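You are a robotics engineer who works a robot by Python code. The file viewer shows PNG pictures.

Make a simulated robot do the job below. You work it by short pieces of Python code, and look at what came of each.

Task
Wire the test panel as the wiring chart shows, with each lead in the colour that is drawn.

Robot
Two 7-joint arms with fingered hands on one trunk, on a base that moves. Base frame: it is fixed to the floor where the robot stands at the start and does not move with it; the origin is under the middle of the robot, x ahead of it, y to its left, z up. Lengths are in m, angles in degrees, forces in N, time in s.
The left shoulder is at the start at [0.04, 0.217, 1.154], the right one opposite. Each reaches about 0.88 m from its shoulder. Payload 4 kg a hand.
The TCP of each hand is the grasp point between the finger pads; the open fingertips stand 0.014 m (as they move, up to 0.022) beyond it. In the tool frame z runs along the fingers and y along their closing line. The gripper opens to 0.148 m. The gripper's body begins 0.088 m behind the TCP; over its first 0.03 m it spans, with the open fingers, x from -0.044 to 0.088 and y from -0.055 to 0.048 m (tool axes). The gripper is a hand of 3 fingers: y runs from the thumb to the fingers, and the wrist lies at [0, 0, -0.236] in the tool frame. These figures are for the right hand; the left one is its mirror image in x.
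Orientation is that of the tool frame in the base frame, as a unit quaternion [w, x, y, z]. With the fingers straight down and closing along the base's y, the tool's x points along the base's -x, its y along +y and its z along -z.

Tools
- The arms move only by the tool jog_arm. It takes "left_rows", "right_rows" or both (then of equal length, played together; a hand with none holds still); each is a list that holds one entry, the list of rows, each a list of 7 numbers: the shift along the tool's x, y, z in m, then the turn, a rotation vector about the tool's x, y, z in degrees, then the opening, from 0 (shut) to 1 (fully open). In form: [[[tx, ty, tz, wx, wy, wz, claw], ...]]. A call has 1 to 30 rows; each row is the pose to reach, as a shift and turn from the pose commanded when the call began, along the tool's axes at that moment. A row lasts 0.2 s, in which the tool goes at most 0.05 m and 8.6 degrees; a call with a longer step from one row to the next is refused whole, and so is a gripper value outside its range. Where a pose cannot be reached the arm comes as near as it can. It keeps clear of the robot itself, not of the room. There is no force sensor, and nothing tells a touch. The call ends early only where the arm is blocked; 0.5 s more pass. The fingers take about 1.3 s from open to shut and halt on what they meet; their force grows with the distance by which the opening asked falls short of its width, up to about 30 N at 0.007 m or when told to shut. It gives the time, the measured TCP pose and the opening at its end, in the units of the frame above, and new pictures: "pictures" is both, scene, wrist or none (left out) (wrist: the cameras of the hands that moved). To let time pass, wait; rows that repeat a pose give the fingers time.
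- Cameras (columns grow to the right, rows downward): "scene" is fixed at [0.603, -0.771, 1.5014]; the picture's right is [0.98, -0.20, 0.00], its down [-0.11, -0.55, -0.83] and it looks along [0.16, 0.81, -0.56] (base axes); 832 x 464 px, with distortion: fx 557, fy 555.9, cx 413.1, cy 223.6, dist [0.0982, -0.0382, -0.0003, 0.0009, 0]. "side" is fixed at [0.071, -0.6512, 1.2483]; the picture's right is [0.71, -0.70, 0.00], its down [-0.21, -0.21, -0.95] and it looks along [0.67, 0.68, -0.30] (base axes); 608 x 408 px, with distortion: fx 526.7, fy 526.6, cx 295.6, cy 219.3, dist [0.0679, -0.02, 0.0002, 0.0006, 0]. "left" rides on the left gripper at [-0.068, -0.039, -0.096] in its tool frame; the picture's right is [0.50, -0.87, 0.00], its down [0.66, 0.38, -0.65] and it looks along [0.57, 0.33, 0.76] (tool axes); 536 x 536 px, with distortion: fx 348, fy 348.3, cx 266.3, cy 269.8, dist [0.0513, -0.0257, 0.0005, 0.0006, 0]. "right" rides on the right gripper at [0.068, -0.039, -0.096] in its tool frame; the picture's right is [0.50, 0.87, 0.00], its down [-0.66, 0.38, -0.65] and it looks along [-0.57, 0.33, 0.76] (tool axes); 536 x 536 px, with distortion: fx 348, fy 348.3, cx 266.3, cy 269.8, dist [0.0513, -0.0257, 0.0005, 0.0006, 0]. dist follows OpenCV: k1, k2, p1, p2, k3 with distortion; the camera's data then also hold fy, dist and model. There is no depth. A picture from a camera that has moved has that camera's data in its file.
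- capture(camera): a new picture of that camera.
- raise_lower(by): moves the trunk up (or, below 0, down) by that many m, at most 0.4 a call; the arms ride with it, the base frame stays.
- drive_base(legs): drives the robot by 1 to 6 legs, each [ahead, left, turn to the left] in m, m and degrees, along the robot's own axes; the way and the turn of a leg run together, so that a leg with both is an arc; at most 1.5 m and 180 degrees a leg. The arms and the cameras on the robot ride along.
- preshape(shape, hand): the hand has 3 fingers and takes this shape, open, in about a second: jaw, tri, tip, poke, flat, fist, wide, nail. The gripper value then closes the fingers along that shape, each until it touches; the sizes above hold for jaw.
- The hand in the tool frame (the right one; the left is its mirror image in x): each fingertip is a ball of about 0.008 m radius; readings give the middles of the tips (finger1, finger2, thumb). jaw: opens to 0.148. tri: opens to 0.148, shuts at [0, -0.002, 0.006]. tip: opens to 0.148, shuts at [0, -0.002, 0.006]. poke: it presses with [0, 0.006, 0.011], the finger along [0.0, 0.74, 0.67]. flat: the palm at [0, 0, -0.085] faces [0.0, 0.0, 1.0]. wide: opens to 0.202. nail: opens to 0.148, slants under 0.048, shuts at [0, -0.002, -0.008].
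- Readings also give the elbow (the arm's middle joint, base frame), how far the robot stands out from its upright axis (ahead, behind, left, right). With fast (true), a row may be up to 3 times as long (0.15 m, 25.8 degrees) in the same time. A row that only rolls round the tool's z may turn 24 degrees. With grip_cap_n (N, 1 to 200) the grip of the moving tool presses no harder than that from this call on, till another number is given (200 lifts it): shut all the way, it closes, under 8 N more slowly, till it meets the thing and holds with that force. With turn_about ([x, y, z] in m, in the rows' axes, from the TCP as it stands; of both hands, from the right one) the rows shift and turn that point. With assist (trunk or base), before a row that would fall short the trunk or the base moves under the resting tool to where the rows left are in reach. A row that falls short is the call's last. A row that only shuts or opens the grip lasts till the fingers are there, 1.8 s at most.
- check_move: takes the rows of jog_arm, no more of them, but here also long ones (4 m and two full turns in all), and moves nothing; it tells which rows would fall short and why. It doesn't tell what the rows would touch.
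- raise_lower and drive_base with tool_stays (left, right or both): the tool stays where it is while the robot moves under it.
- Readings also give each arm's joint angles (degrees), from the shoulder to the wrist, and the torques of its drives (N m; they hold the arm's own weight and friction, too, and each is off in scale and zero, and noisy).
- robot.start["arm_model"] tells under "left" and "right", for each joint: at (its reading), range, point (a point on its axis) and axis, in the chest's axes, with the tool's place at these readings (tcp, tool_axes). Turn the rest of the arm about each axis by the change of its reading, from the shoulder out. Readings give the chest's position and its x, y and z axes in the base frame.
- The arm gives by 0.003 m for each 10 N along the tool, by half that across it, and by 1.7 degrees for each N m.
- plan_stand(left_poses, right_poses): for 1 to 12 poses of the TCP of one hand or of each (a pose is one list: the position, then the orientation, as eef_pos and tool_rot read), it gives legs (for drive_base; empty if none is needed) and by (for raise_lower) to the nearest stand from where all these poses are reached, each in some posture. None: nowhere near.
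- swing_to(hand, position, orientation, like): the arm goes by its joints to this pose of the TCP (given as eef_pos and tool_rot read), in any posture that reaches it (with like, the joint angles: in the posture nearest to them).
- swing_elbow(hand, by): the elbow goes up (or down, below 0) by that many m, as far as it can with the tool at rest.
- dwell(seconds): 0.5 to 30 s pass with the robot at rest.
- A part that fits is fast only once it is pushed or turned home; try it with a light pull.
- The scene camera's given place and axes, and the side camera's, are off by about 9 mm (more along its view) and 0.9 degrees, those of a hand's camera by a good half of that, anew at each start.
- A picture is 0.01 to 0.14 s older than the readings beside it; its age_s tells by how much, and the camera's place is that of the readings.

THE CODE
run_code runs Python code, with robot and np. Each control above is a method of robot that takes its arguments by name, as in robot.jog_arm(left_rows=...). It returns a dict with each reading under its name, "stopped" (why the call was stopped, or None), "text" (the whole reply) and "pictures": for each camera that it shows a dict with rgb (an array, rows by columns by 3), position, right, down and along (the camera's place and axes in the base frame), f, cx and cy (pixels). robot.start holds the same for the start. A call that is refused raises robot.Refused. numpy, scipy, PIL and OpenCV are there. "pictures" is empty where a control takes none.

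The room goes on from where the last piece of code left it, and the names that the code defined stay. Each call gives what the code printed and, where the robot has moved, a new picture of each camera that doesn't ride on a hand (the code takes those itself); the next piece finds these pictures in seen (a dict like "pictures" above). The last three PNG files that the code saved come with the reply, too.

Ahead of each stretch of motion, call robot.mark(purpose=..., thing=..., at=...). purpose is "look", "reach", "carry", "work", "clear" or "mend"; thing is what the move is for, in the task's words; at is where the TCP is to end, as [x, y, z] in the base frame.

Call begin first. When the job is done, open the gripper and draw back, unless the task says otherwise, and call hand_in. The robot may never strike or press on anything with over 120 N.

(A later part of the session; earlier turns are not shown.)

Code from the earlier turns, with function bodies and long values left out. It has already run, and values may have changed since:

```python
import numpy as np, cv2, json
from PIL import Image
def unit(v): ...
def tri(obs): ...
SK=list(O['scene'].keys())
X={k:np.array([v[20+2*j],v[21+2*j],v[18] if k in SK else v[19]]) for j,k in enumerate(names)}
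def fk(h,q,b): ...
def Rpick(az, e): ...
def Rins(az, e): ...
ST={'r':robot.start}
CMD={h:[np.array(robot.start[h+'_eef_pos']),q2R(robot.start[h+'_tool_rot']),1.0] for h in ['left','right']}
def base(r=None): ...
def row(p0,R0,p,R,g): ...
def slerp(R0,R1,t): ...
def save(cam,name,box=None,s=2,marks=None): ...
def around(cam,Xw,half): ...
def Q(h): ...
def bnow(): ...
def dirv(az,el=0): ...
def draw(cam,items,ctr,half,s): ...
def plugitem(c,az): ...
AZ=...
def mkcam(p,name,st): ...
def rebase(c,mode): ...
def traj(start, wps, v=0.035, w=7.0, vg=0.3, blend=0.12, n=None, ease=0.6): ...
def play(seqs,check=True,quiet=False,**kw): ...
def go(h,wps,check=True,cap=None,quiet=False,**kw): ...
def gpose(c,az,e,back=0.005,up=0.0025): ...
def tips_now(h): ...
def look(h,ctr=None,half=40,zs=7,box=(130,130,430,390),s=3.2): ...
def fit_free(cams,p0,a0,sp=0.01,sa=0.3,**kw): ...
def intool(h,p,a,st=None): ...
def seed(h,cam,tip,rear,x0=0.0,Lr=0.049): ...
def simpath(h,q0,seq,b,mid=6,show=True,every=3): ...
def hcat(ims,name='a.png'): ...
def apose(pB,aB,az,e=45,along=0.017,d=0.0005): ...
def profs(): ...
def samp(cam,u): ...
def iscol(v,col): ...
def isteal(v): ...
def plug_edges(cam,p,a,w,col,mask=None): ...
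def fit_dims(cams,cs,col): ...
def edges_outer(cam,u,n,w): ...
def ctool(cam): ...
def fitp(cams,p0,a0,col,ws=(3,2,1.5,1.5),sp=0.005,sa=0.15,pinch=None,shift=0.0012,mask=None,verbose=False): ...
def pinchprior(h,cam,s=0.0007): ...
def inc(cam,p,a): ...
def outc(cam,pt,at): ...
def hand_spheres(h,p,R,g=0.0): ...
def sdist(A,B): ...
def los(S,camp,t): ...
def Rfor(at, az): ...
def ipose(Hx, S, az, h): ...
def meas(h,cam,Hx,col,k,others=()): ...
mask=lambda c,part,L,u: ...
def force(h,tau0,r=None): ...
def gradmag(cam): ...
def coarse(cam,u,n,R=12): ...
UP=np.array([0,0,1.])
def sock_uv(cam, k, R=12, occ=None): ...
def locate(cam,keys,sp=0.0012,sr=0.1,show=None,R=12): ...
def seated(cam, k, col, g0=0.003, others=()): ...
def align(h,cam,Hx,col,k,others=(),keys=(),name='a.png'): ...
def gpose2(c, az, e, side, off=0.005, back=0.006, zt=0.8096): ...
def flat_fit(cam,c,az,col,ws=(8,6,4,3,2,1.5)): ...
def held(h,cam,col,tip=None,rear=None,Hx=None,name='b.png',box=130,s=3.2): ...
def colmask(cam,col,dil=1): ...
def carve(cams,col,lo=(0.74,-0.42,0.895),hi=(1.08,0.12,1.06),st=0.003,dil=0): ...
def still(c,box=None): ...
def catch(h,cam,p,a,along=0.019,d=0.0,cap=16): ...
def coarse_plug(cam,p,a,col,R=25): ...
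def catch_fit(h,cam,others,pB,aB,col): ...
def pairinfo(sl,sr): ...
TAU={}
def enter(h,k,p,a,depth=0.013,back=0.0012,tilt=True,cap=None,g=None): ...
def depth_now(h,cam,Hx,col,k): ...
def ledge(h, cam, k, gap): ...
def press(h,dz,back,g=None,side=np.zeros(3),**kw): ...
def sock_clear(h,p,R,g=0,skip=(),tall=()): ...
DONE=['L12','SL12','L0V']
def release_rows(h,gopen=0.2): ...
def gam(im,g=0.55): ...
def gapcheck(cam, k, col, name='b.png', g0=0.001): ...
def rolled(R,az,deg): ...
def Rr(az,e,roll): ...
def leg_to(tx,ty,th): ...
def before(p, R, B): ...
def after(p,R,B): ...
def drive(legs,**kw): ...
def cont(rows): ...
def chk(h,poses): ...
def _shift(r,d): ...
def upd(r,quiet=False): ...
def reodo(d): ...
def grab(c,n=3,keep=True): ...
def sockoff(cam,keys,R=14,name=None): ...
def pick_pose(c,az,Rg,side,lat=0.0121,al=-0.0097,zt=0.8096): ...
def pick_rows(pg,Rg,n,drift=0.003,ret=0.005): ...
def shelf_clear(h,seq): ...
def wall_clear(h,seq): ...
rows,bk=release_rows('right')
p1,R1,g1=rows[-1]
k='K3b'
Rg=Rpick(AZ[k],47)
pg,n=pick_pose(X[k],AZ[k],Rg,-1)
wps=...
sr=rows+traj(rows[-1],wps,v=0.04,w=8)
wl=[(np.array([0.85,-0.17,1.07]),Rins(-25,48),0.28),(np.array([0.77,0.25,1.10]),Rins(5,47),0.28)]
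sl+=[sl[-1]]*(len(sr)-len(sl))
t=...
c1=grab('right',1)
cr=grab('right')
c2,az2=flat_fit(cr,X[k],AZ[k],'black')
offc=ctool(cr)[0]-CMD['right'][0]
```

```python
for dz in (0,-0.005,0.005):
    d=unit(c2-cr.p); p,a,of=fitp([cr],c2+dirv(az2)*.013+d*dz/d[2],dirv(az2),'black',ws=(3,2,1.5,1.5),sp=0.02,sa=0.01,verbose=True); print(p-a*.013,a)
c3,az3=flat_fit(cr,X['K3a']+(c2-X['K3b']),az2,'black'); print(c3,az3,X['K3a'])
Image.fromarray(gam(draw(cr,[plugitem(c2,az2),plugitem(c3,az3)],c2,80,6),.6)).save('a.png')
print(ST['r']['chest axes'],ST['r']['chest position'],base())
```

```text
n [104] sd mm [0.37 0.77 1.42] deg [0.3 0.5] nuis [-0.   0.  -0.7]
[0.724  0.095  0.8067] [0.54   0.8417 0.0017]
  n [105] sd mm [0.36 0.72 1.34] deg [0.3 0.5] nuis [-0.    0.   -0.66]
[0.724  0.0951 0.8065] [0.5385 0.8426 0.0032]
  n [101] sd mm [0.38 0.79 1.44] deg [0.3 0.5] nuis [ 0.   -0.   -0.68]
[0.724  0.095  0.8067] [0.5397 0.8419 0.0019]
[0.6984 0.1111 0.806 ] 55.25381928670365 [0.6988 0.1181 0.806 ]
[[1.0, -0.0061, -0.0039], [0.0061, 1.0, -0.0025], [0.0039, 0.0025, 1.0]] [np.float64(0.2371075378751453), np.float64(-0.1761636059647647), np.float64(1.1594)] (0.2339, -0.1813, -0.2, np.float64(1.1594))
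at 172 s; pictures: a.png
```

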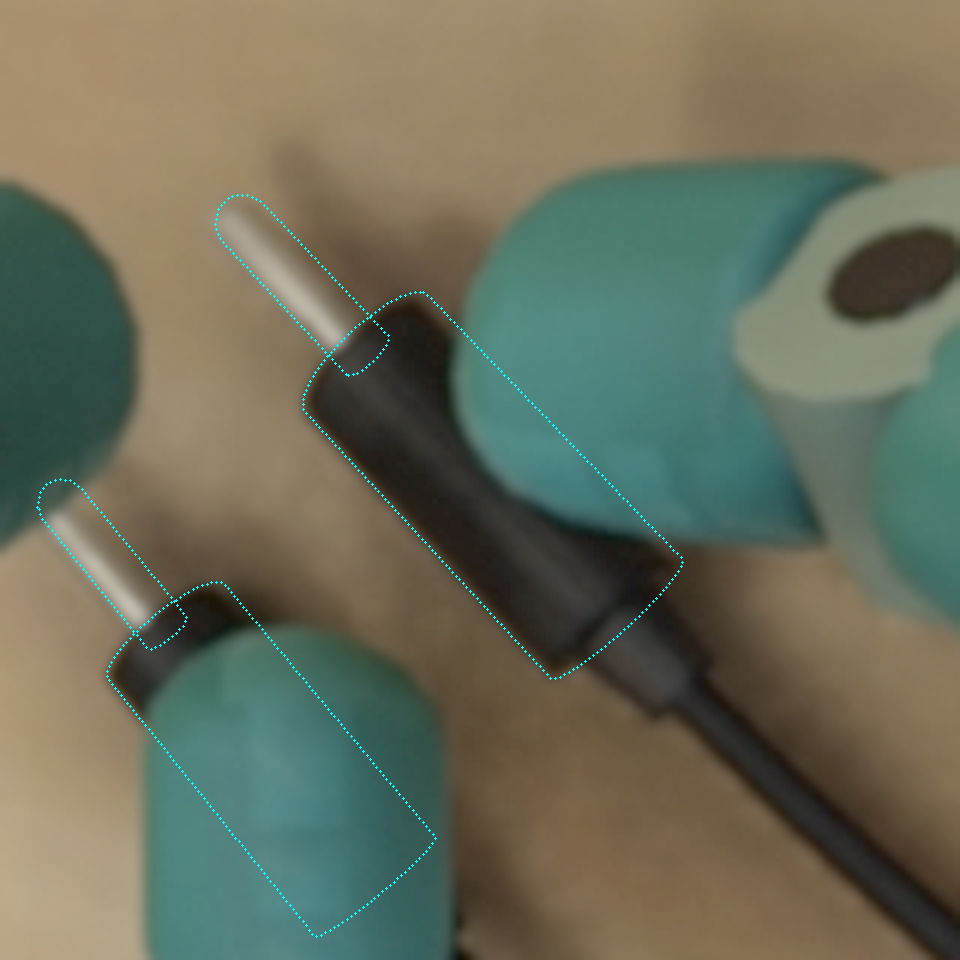

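```python
Rg=Rpick(az2,47); pg,n=pick_pose(c2-offc*[1,1,0],az2,Rg,-1); rows=pick_rows(pg,Rg,n); print(pg-CMD['right'][0])
rows=[(0.4*CMD['right'][0]+0.6*(pg+[0,0,.012]),Rg,0.16)]+rows
TAU['right']=np.array(ST['r']['right_joint torques'])
play({'right':rows},grip_cap_n=16); print('force',force('right',TAU['right']).round(1))
cr=grab('right'); Image.fromarray(gam(save(cr,None,box=(130,130,430,390),s=3.2),.7)).save('a.png')
pe=CMD['right'][0]; lift=[(pe+[0,0,.006],Rg,0),(pe+[0,0,.018],Rg,0)]
wps=[(pe+[-.004,-.008,.075],Rg,0),(np.array([0.715,0.04,1.03]),Rr(52,47,-130),0),(np.array([0.715,-0.05,1.15]),Rr(45,47,-75),0),(np.array([0.74,-0.16,1.20]),Rr(38,48,-30),0),(np.array([0.81,-0.245,1.21]),Rins(32,48),0)]
sr=lift+traj(lift[-1],wps,v=0.04,w=8); print(len(sr),shelf_clear('right',sr)); print(simpath('right',Q('right'),sr,bnow(),every=5))
sl=traj(tuple(CMD['left']),[(np.array([0.76,0.04,1.07]),Rins(-18,47),0.28),(np.array([0.77,-0.12,1.02]),Rins(-35,45),0.28)],n=14); sl=[tuple(CMD['left'])]*(len(sr)-len(sl)+2)+sl; sr+=[sr[-1]]*2
pairinfo(sl,sr); print(simpath('left',Q('left'),sl,bnow(),show=False))
```

```text
[ 0.0001 -0.0071 -0.013 ]
right t 174.2 p [0.7229 0.0891 0.8151] err mm [-0.1  1.4  1.2] deg 0.22 gap 0.0182 q [  51.   -9.  -72.   81.   52.  -75. -136.] elb [np.float64(0.5582075378751452), np.float64(-0.3148636059647647), np.float64(0.9426)]
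   tips [[0.0098, 0.0012, 0.0027], [-0.0094, 0.0013, 0.0021], [0.0005, -0.0078, -0.0007]] tau [14.64, -7.12, 5.87, 1.32, -0.14, 0.35, 0.03]
force [-2.8 -4.9  4.4]
35 0.126
0 [  52.   -9.  -73.   81.   53.  -74. -136.] e 0.0 tcp [0.72 0.09 0.82] wr [ 0.64 -0.05  0.99] el [ 0.56 -0.31  0.95]
5 [  60.   -7.  -71.   90.   62.  -85. -122.] e 0.0 tcp [0.72 0.08 0.9 ] wr [ 0.63 -0.06  1.07] el [ 0.59 -0.32  0.99]
10 [  66.   -7.  -64.   98.   72. -101.  -83.] e 0.0 tcp [0.72 0.05 0.98] wr [ 0.62 -0.08  1.15] el [ 0.6  -0.33  1.03]
15 [  77.   -3.  -60.  104.   87. -112.  -34.] e 0.0 tcp [0.71 0.01 1.07] wr [ 0.61 -0.11  1.24] el [ 0.63 -0.35  1.09]
20 [  91.    6.  -60.  108.  102. -113.   12.] e 0.0 tcp [ 0.72 -0.05  1.15] wr [ 0.6  -0.17  1.32] el [ 0.64 -0.41  1.19]
25 [ 100.   18.  -63.  109.  111. -108.   45.] e 0.0 tcp [ 0.73 -0.14  1.19] wr [ 0.61 -0.24  1.36] el [ 0.62 -0.49  1.24]
30 [ 103.   27.  -65.  104.  113. -104.   63.] e 0.0 tcp [ 0.78 -0.21  1.21] wr [ 0.65 -0.3   1.38] el [ 0.6  -0.54  1.25]
34 [ 104.   30.  -67.   99.  113. -102.   70.] e 0.0 tcp [ 0.81 -0.24  1.21] wr [ 0.68 -0.33  1.39] el [ 0.59 -0.56  1.25]
(np.float64(14.208273578773463), array([ 103.5318,   30.0861,  -66.6527,   98.9364,  112.5952, -102.2076,   69.6649]))
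hand gap 0.104 span [0.33, 0.31, 0.28, 0.26, 0.25, 0.24, 0.23, 0.24, 0.26, 0.28, 0.31, 0.35, 0.35, 0.33, 0.3, 0.28, 0.25, 0.24, 0.23]
(np.float64(15.216031562699811), array([ 103.4165,   39.2828, -102.3553,  123.3865, -140.4324,   64.0616, -133.6039]))
at 174 s; pictures: scene, side, a.png
```

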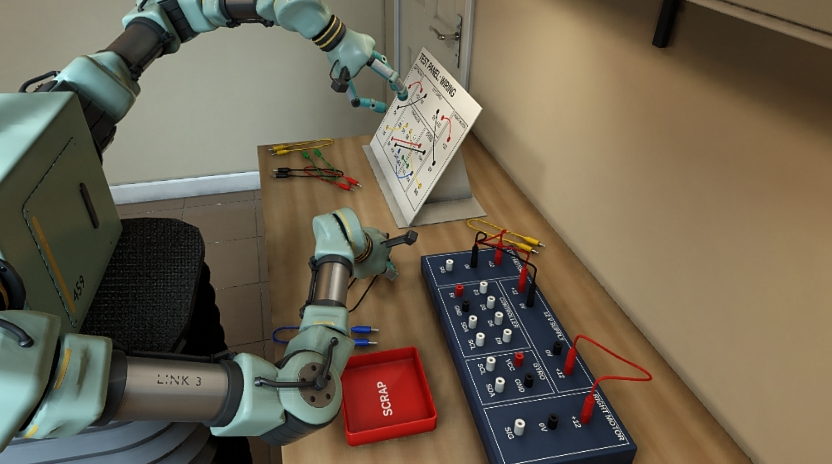

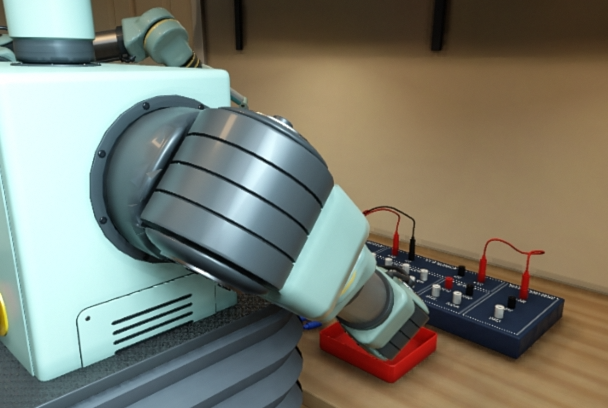

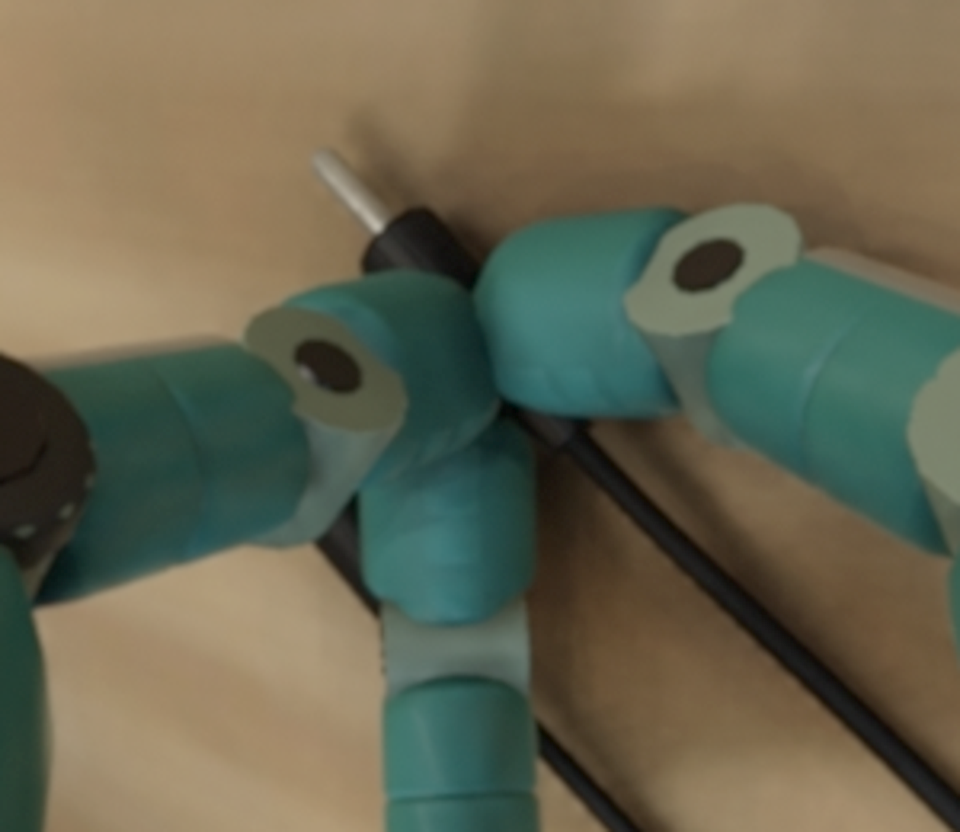

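```python
robot.mark(purpose='carry',thing='black lead for the right motor 0V',at=[float(v) for v in sr[-1][0]])
play({'right':sr,'left':sl})
```

```text
right t 183.8 p [ 0.8098 -0.2451  1.2086] err mm [-0.2 -0.1 -1.4] deg 0.17 gap 0.0178 q [  95.   26.  -52.  100.  114. -119.   77.] elb [np.float64(0.6089075378751453), np.float64(-0.5366636059647647), np.float64(1.2075)]
   tips [[0.0096, 0.0009, 0.0027], [-0.0094, 0.0013, 0.0021], [0.0005, -0.0078, -0.0007]] tau [18.43, -1.15, 7.57, -2.09, -0.39, 0.05, 0.09]
left t 183.8 p [ 0.7698 -0.1191  1.0206] err mm [-0.2  0.9  0.6] deg 0.35 gap 0.0428 q [ 108.   39. -107.  125. -140.   61. -130.] elb [np.float64(0.5626075378751453), np.float64(0.24103639403523527), np.float64(1.24)]
   tips [[-0.0251, 0.0142, 0.0048], [0.0244, 0.0139, 0.0067], [-0.0006, -0.0285, 0.0066]] tau [10.1, -0.99, 7.97, -0.94, -0.52, -0.38, 0.09]
at 184 s; pictures: scene, side
```

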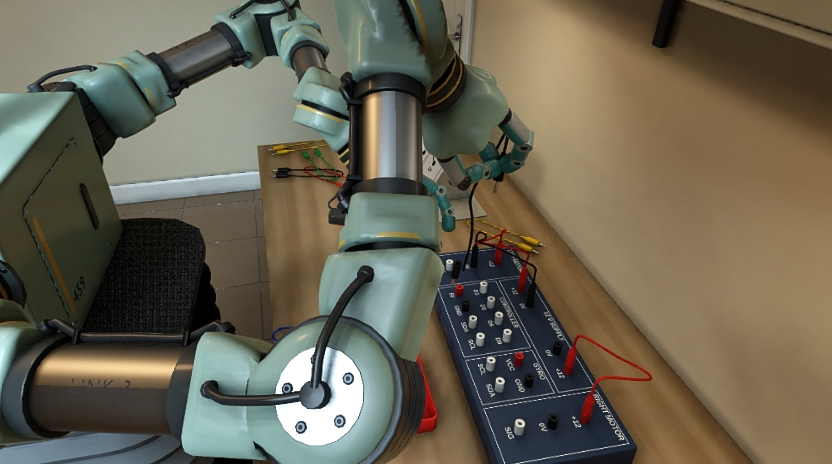

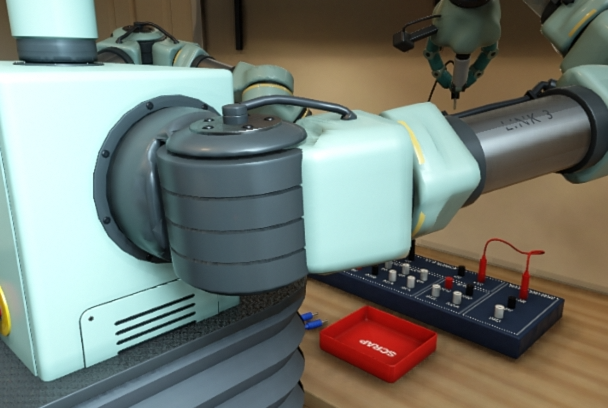

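```python
cr=grab('right'); s_=grab('scene'); cl=grab('left'); d_=grab('side')
hcat([gam(save(cr,None,s=1.6),.7),gam(save(cl,None,s=1.6,marks=[X[k] for k in SK]),.8)],'a.png')
hcat([gam(save(cr,None,box=(130,130,430,390),s=3.2),.7),gam(save(s_,None,box=(440,140,680,400),s=3.2),.7)],'b.png')
```

```text
at 190 s; pictures: a.png, b.png
```

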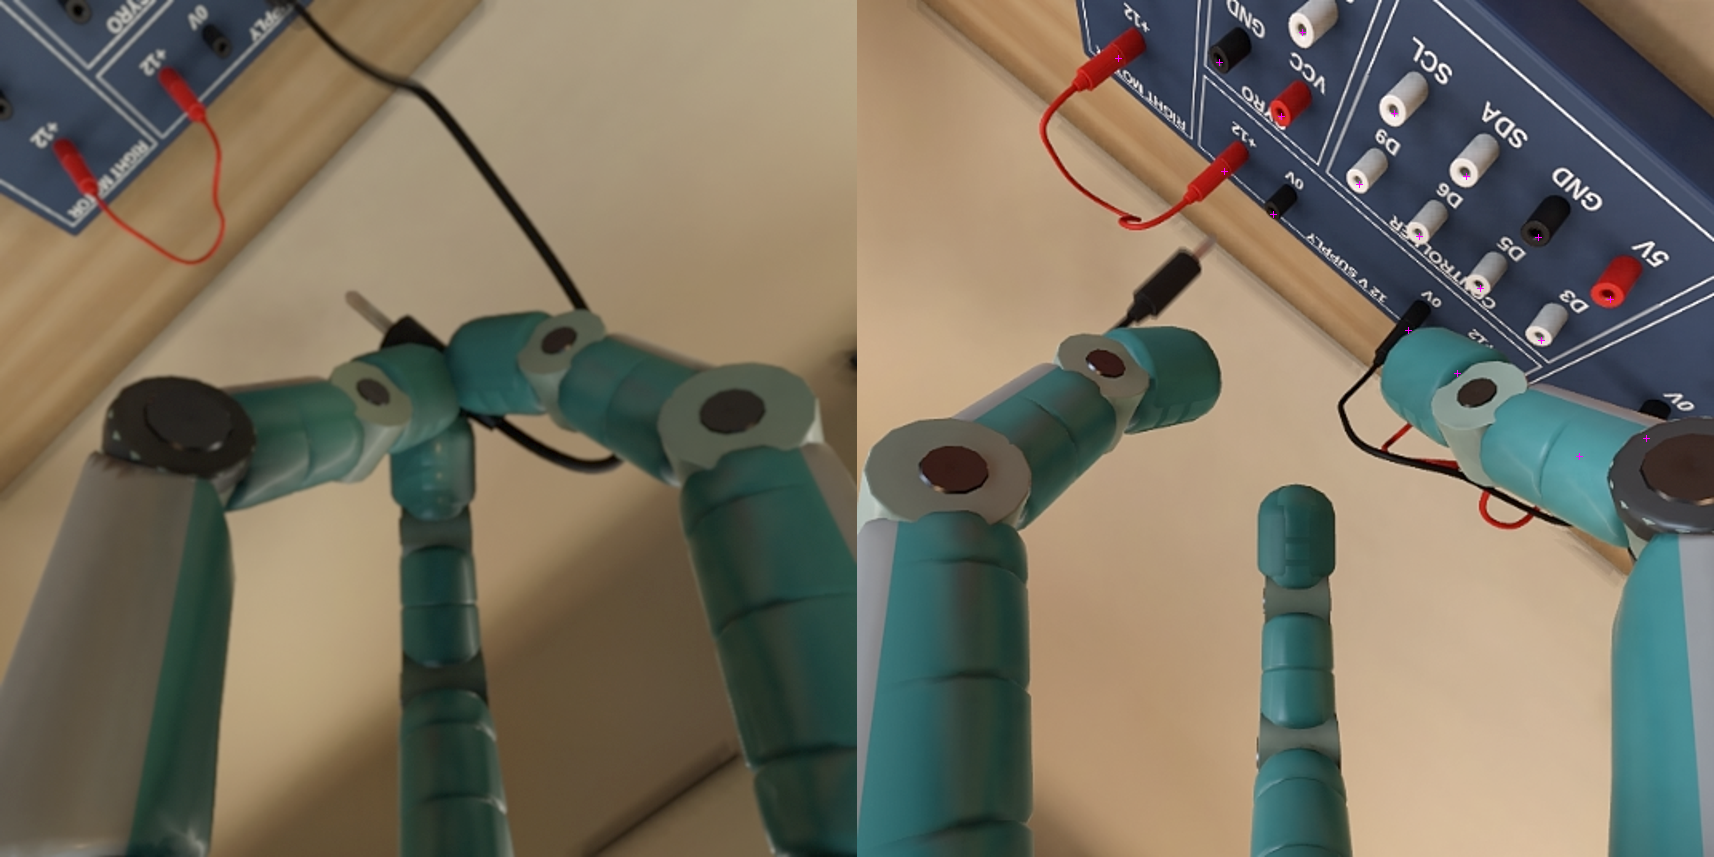

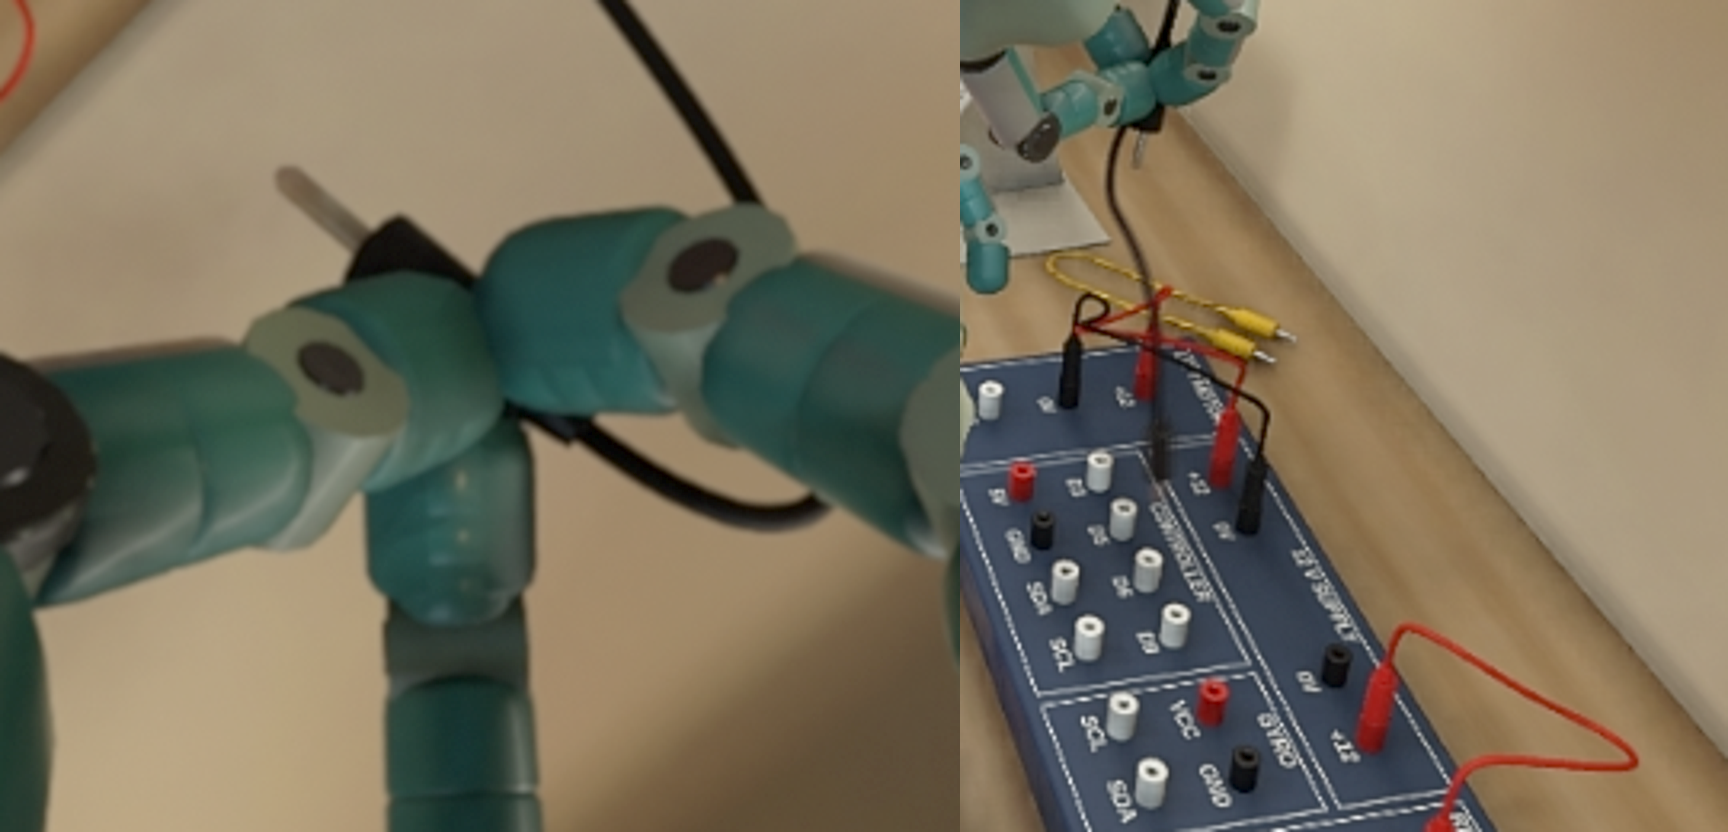

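```python
def track(cn,box,col,n=6):
    o=[]
    for i in range(n):
        r=robot.capture(camera=cn); im=r['pictures'][cn]['rgb'][box[1]:box[3],box[0]:box[2]]
        m=iscol(cv2.cvtColor(im.astype(np.float32)/255,cv2.COLOR_RGB2LAB),col); yy,xx=np.nonzero(m); o.append((r.get('t'),round(xx.mean()+box[0],1),round(yy.mean()+box[1],1),len(xx)))
    print(o)
track('left',(150,150,250,202),'black',8)
```

```text
[(None, np.float64(191.2), np.float64(177.8), 965), (None, np.float64(191.2), np.float64(177.8), 968), (None, np.float64(191.1), np.float64(177.8), 967), (None, np.float64(191.2), np.float64(177.8), 943), (None, np.float64(191.2), np.float64(177.8), 964), (None, np.float64(191.2), np.float64(177.8), 964), (None, np.float64(191.2), np.float64(177.8), 964), (None, np.float64(191.1), np.float64(177.9), 970)]
at 190 s; pictures: none, as the robot has not moved
```

```python
cr=grab('right'); s_=grab('scene'); cl=grab('left'); d_=grab('side')
o=sockoff(cl,['SCL','SDA','D9','D3','VCC','GSCL'])
HxR=held('right',cr,'black',(280,170),(582,438),name='c.png')
cB=tri([(cl,np.array([1168-857,282])/1.6),(s_,np.array([440+200/3.2,140+450/3.2]))]); print(cB)
pB=coarse_plug(cl,cB-[0,0,.013],-UP,'black',10)
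pB,aB,of=fitp([cl,s_],pB,-UP,'black',ws=(5,4,3,2,1.5),verbose=True); print(pB,aB)
hcat([draw(cl,[('plug',pB,aB)],pB,45,6),gam(draw(s_,[('plug',pB+of[1],aB)],pB,28,10))],'a.png')
```

```text
sockoff {'SCL': [-0.2, -1.2], 'SDA': [-0.1, -1.5], 'D9': [-0.5, -1.5], 'D3': [-0.6, -2.4], 'VCC': [-0.5, -1.1], 'GSCL': [-0.4, -0.8]}
world [ 0.8146 -0.2441  1.1835] [-0.221 -0.163 -0.961] | in hand [ -0.5 -12.4  21.7] [-0.022 -0.847  0.532] theta 58 pinch above shoulder 21.7 axis beyond tips 9.2
[ 0.8575 -0.1904  0.9803]
  n [109, 14] sd mm [1.04 0.35 0.49] deg [1.3 0.5] nuis [ 0.   -0.   -0.18  0.4  -0.27 -0.13]
[ 0.8541 -0.1918  0.9659] [ 0.0397 -0.0283 -0.9988]
at 190 s; pictures: c.png, a.png
```

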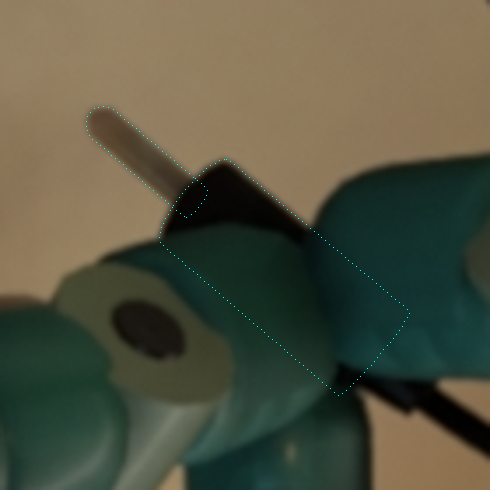

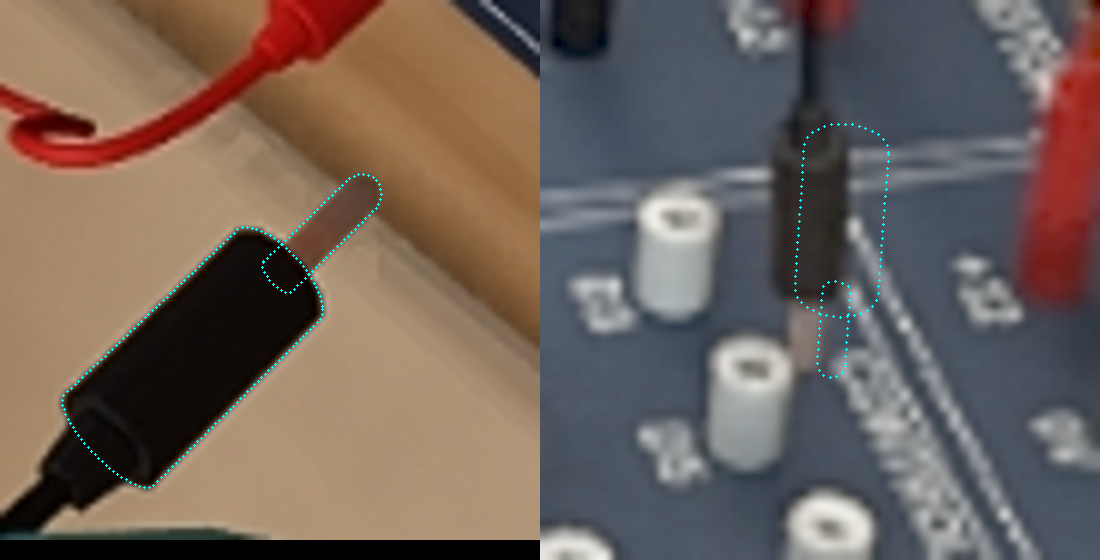

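```python
bx=around(s_,pB,28); cB=tri([(cl,cl.proj(pB-aB*.013)),(s_,np.array([bx[0]+27.0-.5,bx[1]+21.5-.5]))]); print(cB)
pB,aB,of=fitp([cl,s_],cB+aB*.013,aB,'black',ws=(2,1.5),verbose=True); print(pB,aB); im0=gam(draw(s_,[('plug',pB+of[1],aB)],pB,28,10))
pc_,Rc_=apose(pB,aB,-38,45,along=0.019); pre=pc_-0.012*dirv(-38)
robot.mark(purpose='reach',thing='hanging plug of the black lead',at=[float(v) for v in pc_])
go('left',[(pre,Rc_,0.28)],v=0.03)
cl=grab('left'); cr=grab('right'); s_=grab('scene')
p,a=catch_fit('left',cl,[s_],pB,aB,'black'); Image.fromarray(im0).save('a.png')
```

```text
[ 0.8496 -0.1902  0.9802]
  n [108, 55] sd mm [0.91 0.31 0.4 ] deg [0.7 0.3] nuis [-0.    0.   -0.38 -0.36  0.28 -0.19]
[ 0.8507 -0.1906  0.9675] [ 0.0707 -0.0386 -0.9968]
left t 191.2 p [ 0.8331 -0.178   0.9872] err mm [ 0.7 -1.3  1.4] deg 0.42 gap 0.0428 q [ 101.   28. -106.  106. -136.   53. -136.] elb [np.float64(0.6029075378751453), np.float64(0.18063639403523526), np.float64(1.2182)]
   tips [[-0.0251, 0.0142, 0.0048], [0.0244, 0.0139, 0.0067], [-0.0006, -0.0285, 0.0066]] tau [11.87, -0.77, 8.98, -1.26, -0.66, -0.4, 0.12]
  n [166, 44] sd mm [0.55 0.07 0.22] deg [0.6 0.1] nuis [-0.   -0.   -0.28 -0.25 -0.92 -0.22]
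plug [ 0.8477 -0.19    0.9642] [ 0.052 -0.035 -0.998] in hand [-3.3  0.5 29.4]
at 191 s; pictures: scene, side, b.png, a.png
```

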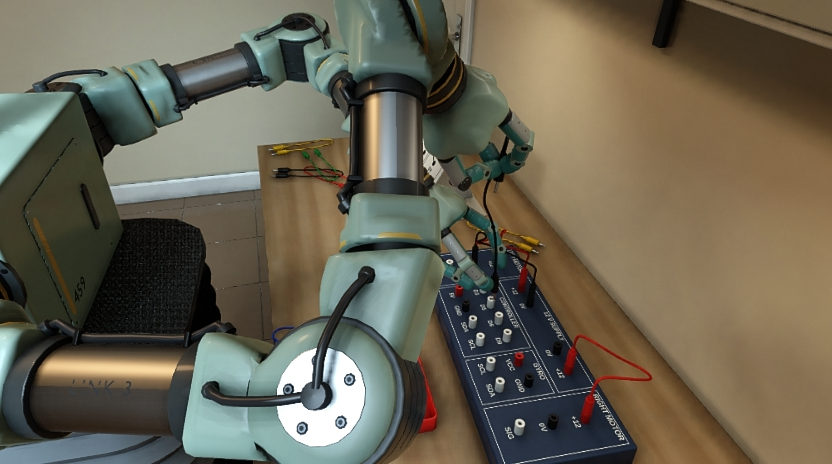

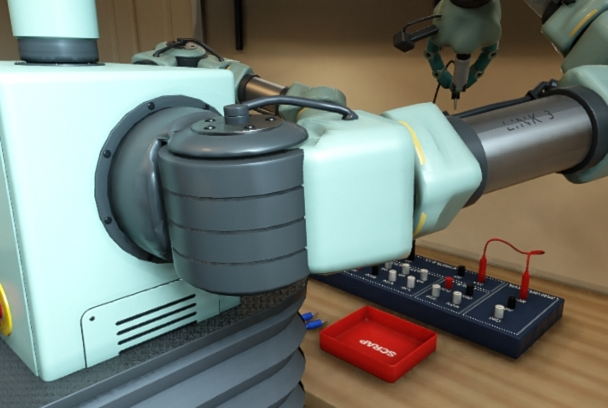

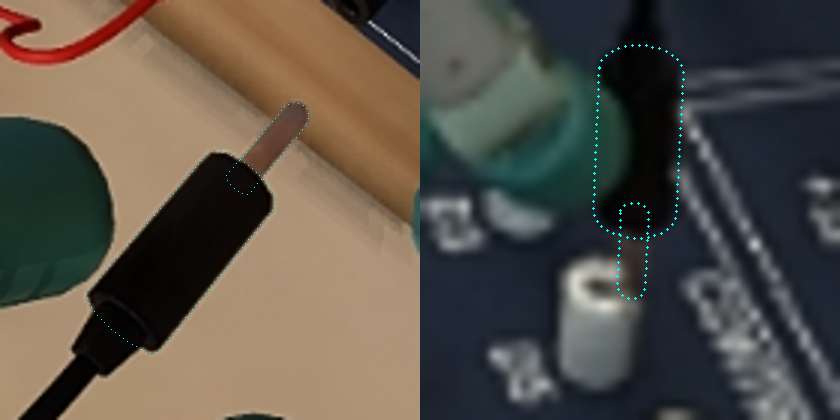

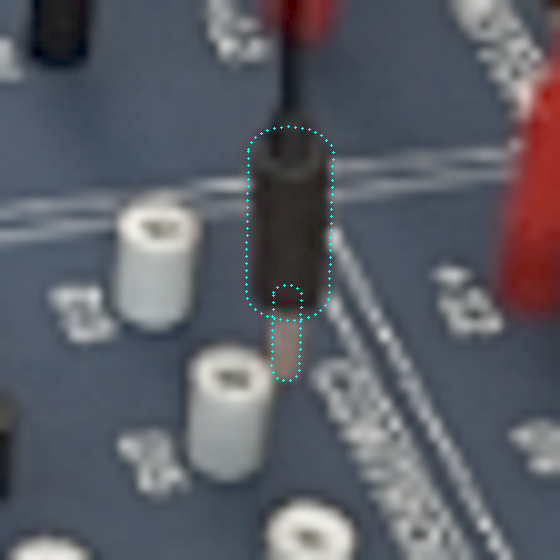

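```python
catch('left',cl,p,a,d=-0.002)
cl,s_,d_=look('left'); HxL=held('left',cl,'black',Hx=inc(cl,p,a)); b=bnow()
for az in (35,45,55):
    p_,R_=ipose(HxR,X['R0V'],az,-0.02); m,q=simpath('right',Q('right'),traj(tuple(CMD['right']),[(p_,R_,0)]),b,show=False); print(az,round(m),q.round(),sock_clear('right',p_,R_,0,['R0V'],DONE+['SR0V']),fk('right',q,b)[2][3].round(2))
for az in (-15,-25,-30,-35):
    p_,R_=ipose(HxL,X['SR0V'],az,-0.02); m,q=simpath('left',Q('left'),traj(tuple(CMD['left']),[(p_,R_,0)]),b,show=False); print(az,round(m),q.round(),sock_clear('left',p_,R_,0,['SR0V'],DONE))
```

```text
move [  8.  -10.6  -2.1]
left t 194.7 p [ 0.8412 -0.1869  0.9847] err mm [0.8 0.3 1. ] deg 0.29 gap 0.0191 q [ 101.   26. -106.  104. -135.   53. -136.] elb [np.float64(0.6095075378751452), np.float64(0.16893639403523528), np.float64(1.2167)]
   tips [[-0.0112, 0.0039, 0.003], [0.0113, 0.0043, 0.0032], [-0.0003, -0.0105, 0.0019]] tau [12.31, -0.21, 8.75, -0.86, -0.5, -0.34, 0.1]
world [ 0.8477 -0.1882  0.9654] [ 0.1   -0.105 -0.989] | in hand [ 0.2 -8.2 18.6] [-0.018 -0.596  0.803] theta 37 pinch above shoulder 19.8 axis beyond tips -0.7
35 35 [ 38.  34. -35.  96.  66. -60.  16.] ([(0.0096, 'RSIG'), (0.0328, 'R12')], 0.0076) [ 0.48 -0.59  0.93]
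45 37 [ 39.  32. -29.  89.  83. -65.  -4.] ([(0.0162, 'RSIG'), (0.031, 'R12')], 0.0076) [ 0.49 -0.58  0.93]
55 39 [ 41.  29. -25.  79.  97. -74. -19.] ([(0.0218, 'RSIG'), (0.0287, 'R12')], 0.0076) [ 0.51 -0.56  0.94]
-15 27 [  90.    4. -111.   61. -126.   55. -138.] ([(0.0054, 'SR12'), (0.0146, 'D9')], 0.0152)
-25 21 [  90.    6. -111.   61. -117.   48. -151.] ([(0.0082, 'SR12'), (0.0111, 'D9')], 0.0152)
-30 12 [  89.    7. -111.   60. -111.   45. -160.] ([(0.0096, 'SR12'), (0.0108, 'D9')], 0.0152)
-35 2 [  89.    8. -111.   59. -105.   43. -170.] ([(0.0111, 'SR12'), (0.0116, 'D9')], 0.0152)
at 195 s; pictures: scene, side, a.png, b.png
```

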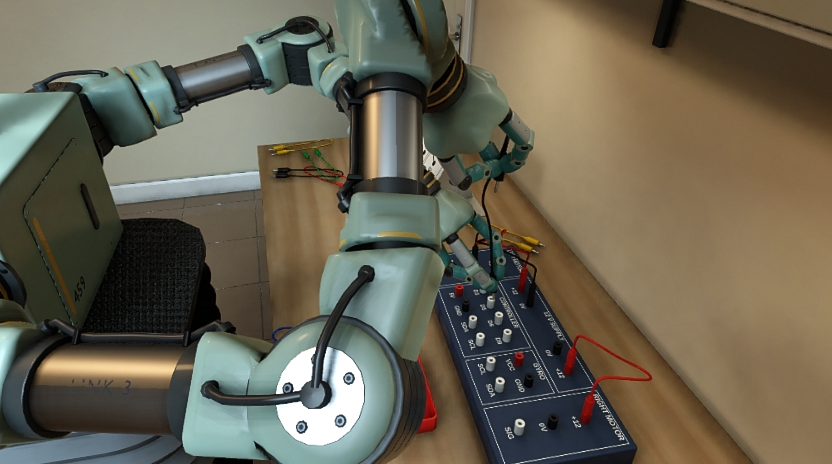

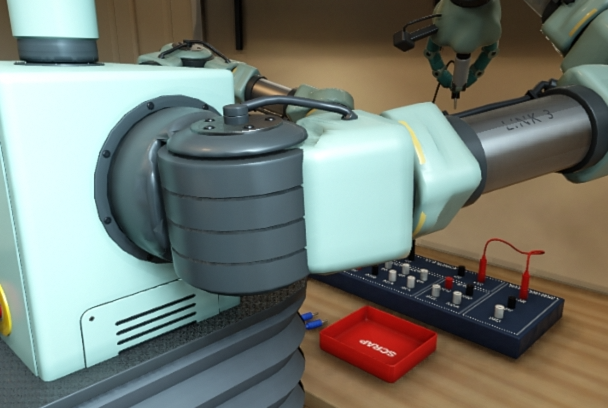

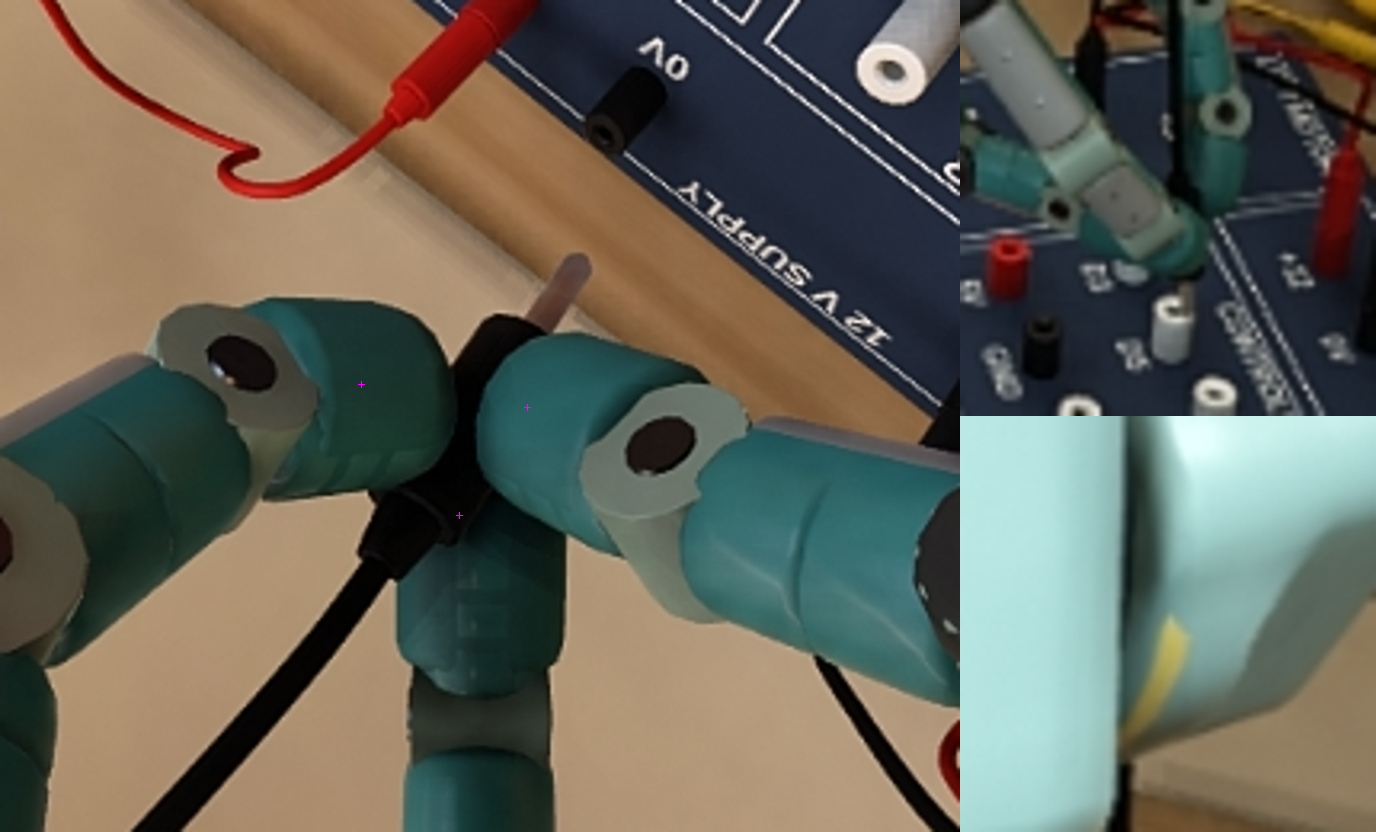

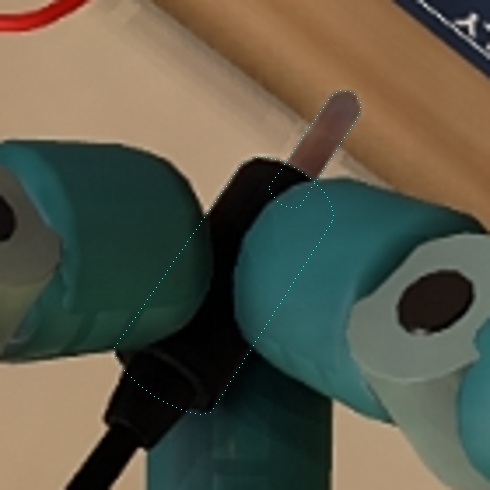

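```python
gL=CMD['left'][2]
pl,Rl=ipose(HxL,X['SR0V'],-26,0.014); pr,Rr_=ipose(HxR,X['R0V']+[0.0,-0.025,0],48,0.11)
sl=traj(tuple(CMD['left']),[(pl+[-0.012,0.006,0.03],Rl,gL),(pl,Rl,gL)],n=12); sr=traj(tuple(CMD['right']),[(np.array([0.855,-0.335,1.10]),slerp(CMD['right'][1],Rr_,.5),0),(pr,Rr_,0)],n=12)
pairinfo(sl,sr)
robot.mark(purpose='carry',thing='black lead to 12 V supply 0V (right pair)',at=[float(v) for v in pl])
play({'left':sl,'right':sr})
cl,s_,d_=look('left')
p,a,HxL=align('left',cl,HxL,'black','SR0V',name='b.png')
```

```text
hand gap 0.104 span [0.23, 0.22, 0.21, 0.21, 0.2, 0.2]
left t 198.6 p [ 0.9495 -0.2093  0.9118] err mm [-0.4 -0.4  2. ] deg 0.16 gap 0.017 q [  93.    8. -109.   65. -118.   52. -153.] elb [np.float64(0.6417075378751452), np.float64(0.055536394035235276), np.float64(1.1735)]
   tips [[-0.0123, 0.0041, 0.003], [0.0113, 0.0043, 0.0032], [0.0001, -0.0095, 0.0013]] tau [14.62, 0.46, 7.46, -1.12, -0.3, -0.35, 0.09]
right t 198.6 p [ 0.8842 -0.3682  1.0068] err mm [-1.2 -0.3 -1.2] deg 0.4 gap 0.0178 q [ 49.  32. -18.  93.  96. -90.   8.] elb [np.float64(0.5289075378751452), np.float64(-0.5803636059647647), np.float64(0.9747)]
   tips [[0.0096, 0.0009, 0.0027], [-0.0094, 0.0013, 0.0021], [0.0005, -0.0078, -0.0007]] tau [18.07, 3.96, 6.52, 2.05, 0.23, 0.58, 0.12]
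locate [1.2 0.7 0. ] [-0.01  0.01  0.01] res [0.1 0.1]
own  tip [ 2.9  1.4 13.6] axis [ 0.057 -0.017 -0.998]
in hand [ 0.2 -7.7 19.6] [-0.007 -0.55   0.835] theta 33 moved [0.  0.6 1. ] turned 3.3
at 199 s; pictures: scene, side, a.png, b.png
```

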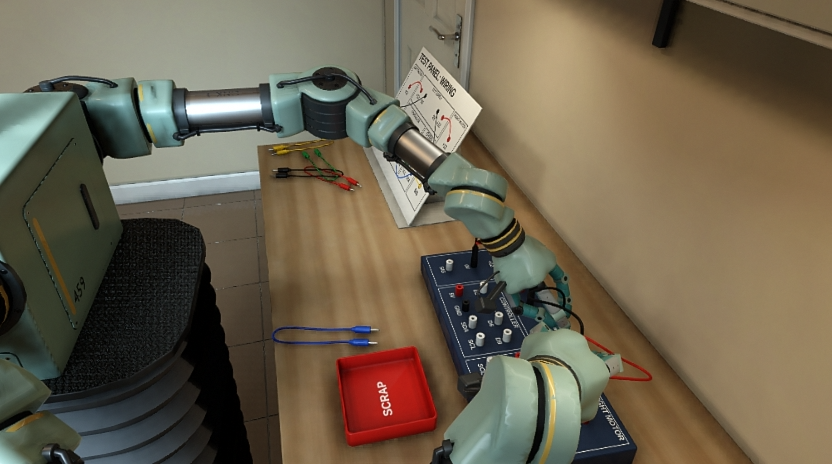

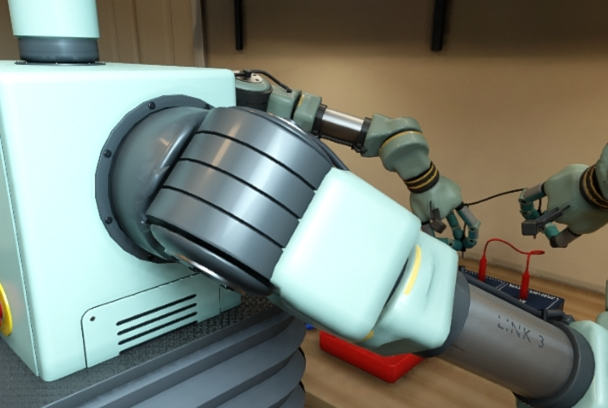

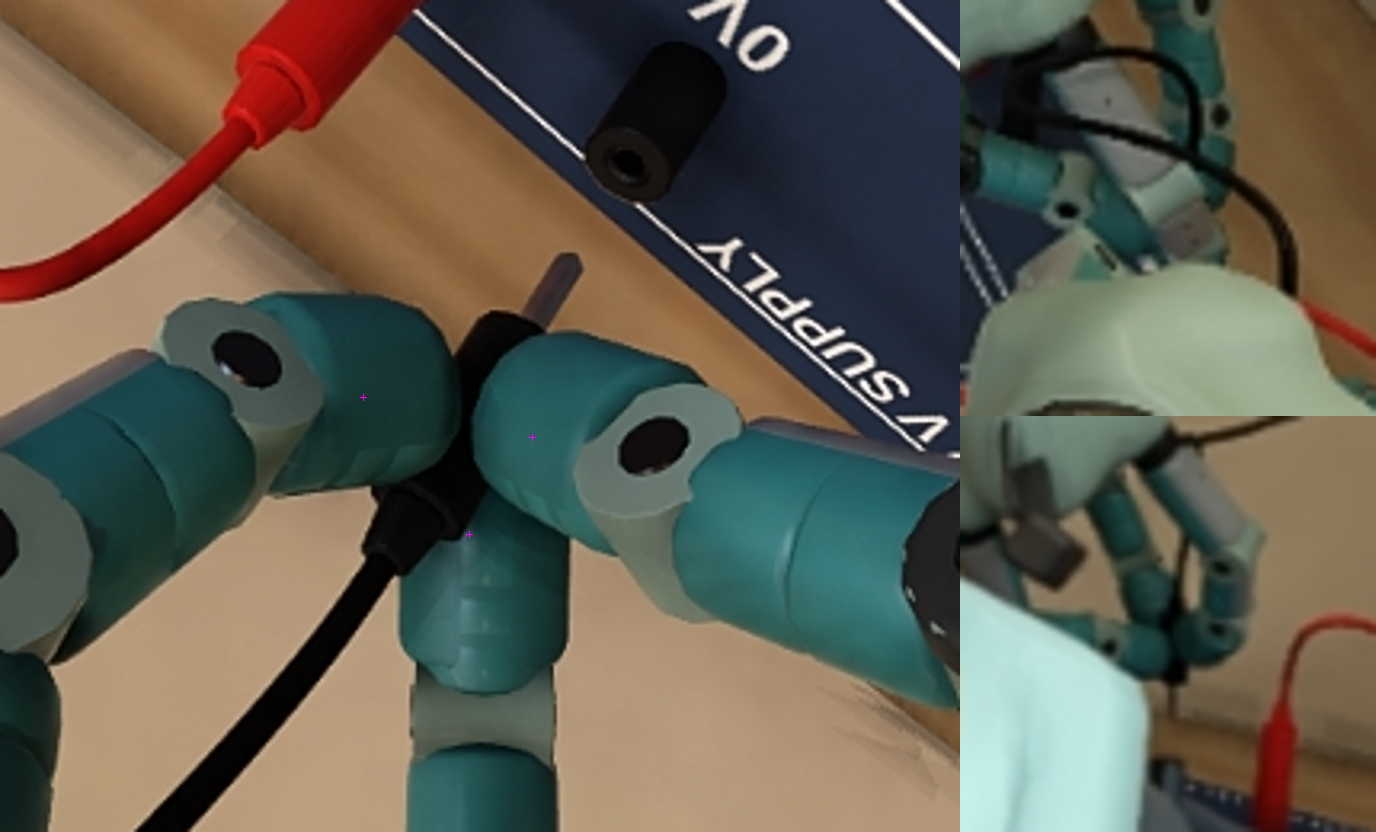

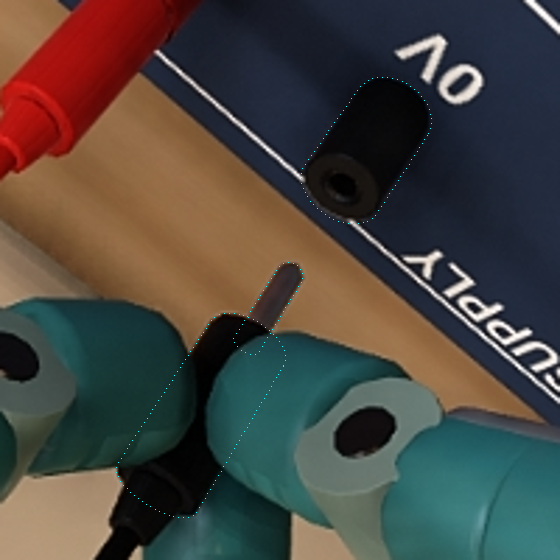

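```python
_s=open('lib25.py').read(); _s=_s[_s.index('def enter'):_s.index('def depth_now')]
_s=_s.replace("cap=None,g=None):","cap=None,g=None,other=None):").replace("    play({h:rows},check=False","    sq={h:rows}\n    if other is not None:\n        o='left' if h=='right' else 'right'; sq[o]=traj(tuple(CMD[o]),[(CMD[o][0]+other,CMD[o][1],CMD[o][2])],n=len(rows))\n    play(sq,check=False")
exec(_s); open('lib32.py','w').write(_s)
robot.mark(purpose='work',thing='black plug into 12 V supply 0V (right pair)',at=[float(v) for v in CMD['left'][0]-[0,0,.03]])
enter('left','SR0V',p,a,depth=0.013,other=np.array([0.002,0.018,-0.035]))
cl,s_,d_=look('left'); p,a,Hn=depth_now('left',cl,HxL,'black','SR0V')
```

```text
left t 200.8 p [ 0.9495 -0.2116  0.8865] err mm [ 1.7 -1.   2.9] deg 0.35 gap 0.0168 q [  91.    6. -108.   59. -113.   53. -159.] elb [np.float64(0.6377075378751452), np.float64(0.04163639403523527), np.float64(1.1545)]
   tips [[-0.0123, 0.0041, 0.003], [0.0096, 0.005, 0.0032], [0.0001, -0.0095, 0.0013]] tau [12.41, -1.09, 5.59, -0.51, 0.21, -0.12, 0.17]
right t 200.8 p [ 0.8886 -0.3489  0.9714] err mm [ 1.2  1.  -1.6] deg 0.4 gap 0.0178 q [ 46.  29. -19.  92.  91. -86.   4.] elb [np.float64(0.5207075378751452), np.float64(-0.5649636059647647), np.float64(0.9542)]
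   tips [[0.0096, 0.0009, 0.0027], [-0.0094, 0.0013, 0.0021], [0.0005, -0.0078, -0.0007]] tau [16.87, 3.47, 5.73, 2.99, 0.32, 0.47, 0.22]
force [0.3 1.4 4.2]
locate [ 0.9  0.1 -0.1] [-0.    0.01  0.  ] res [0.1 0. ]
shoulder-sock [ 1.  -0.1  6.4] axis [ 0.055  0.017 -0.998] slid [ 0.6  1.1 -0.3]
at 201 s; pictures: scene, side, a.png
```

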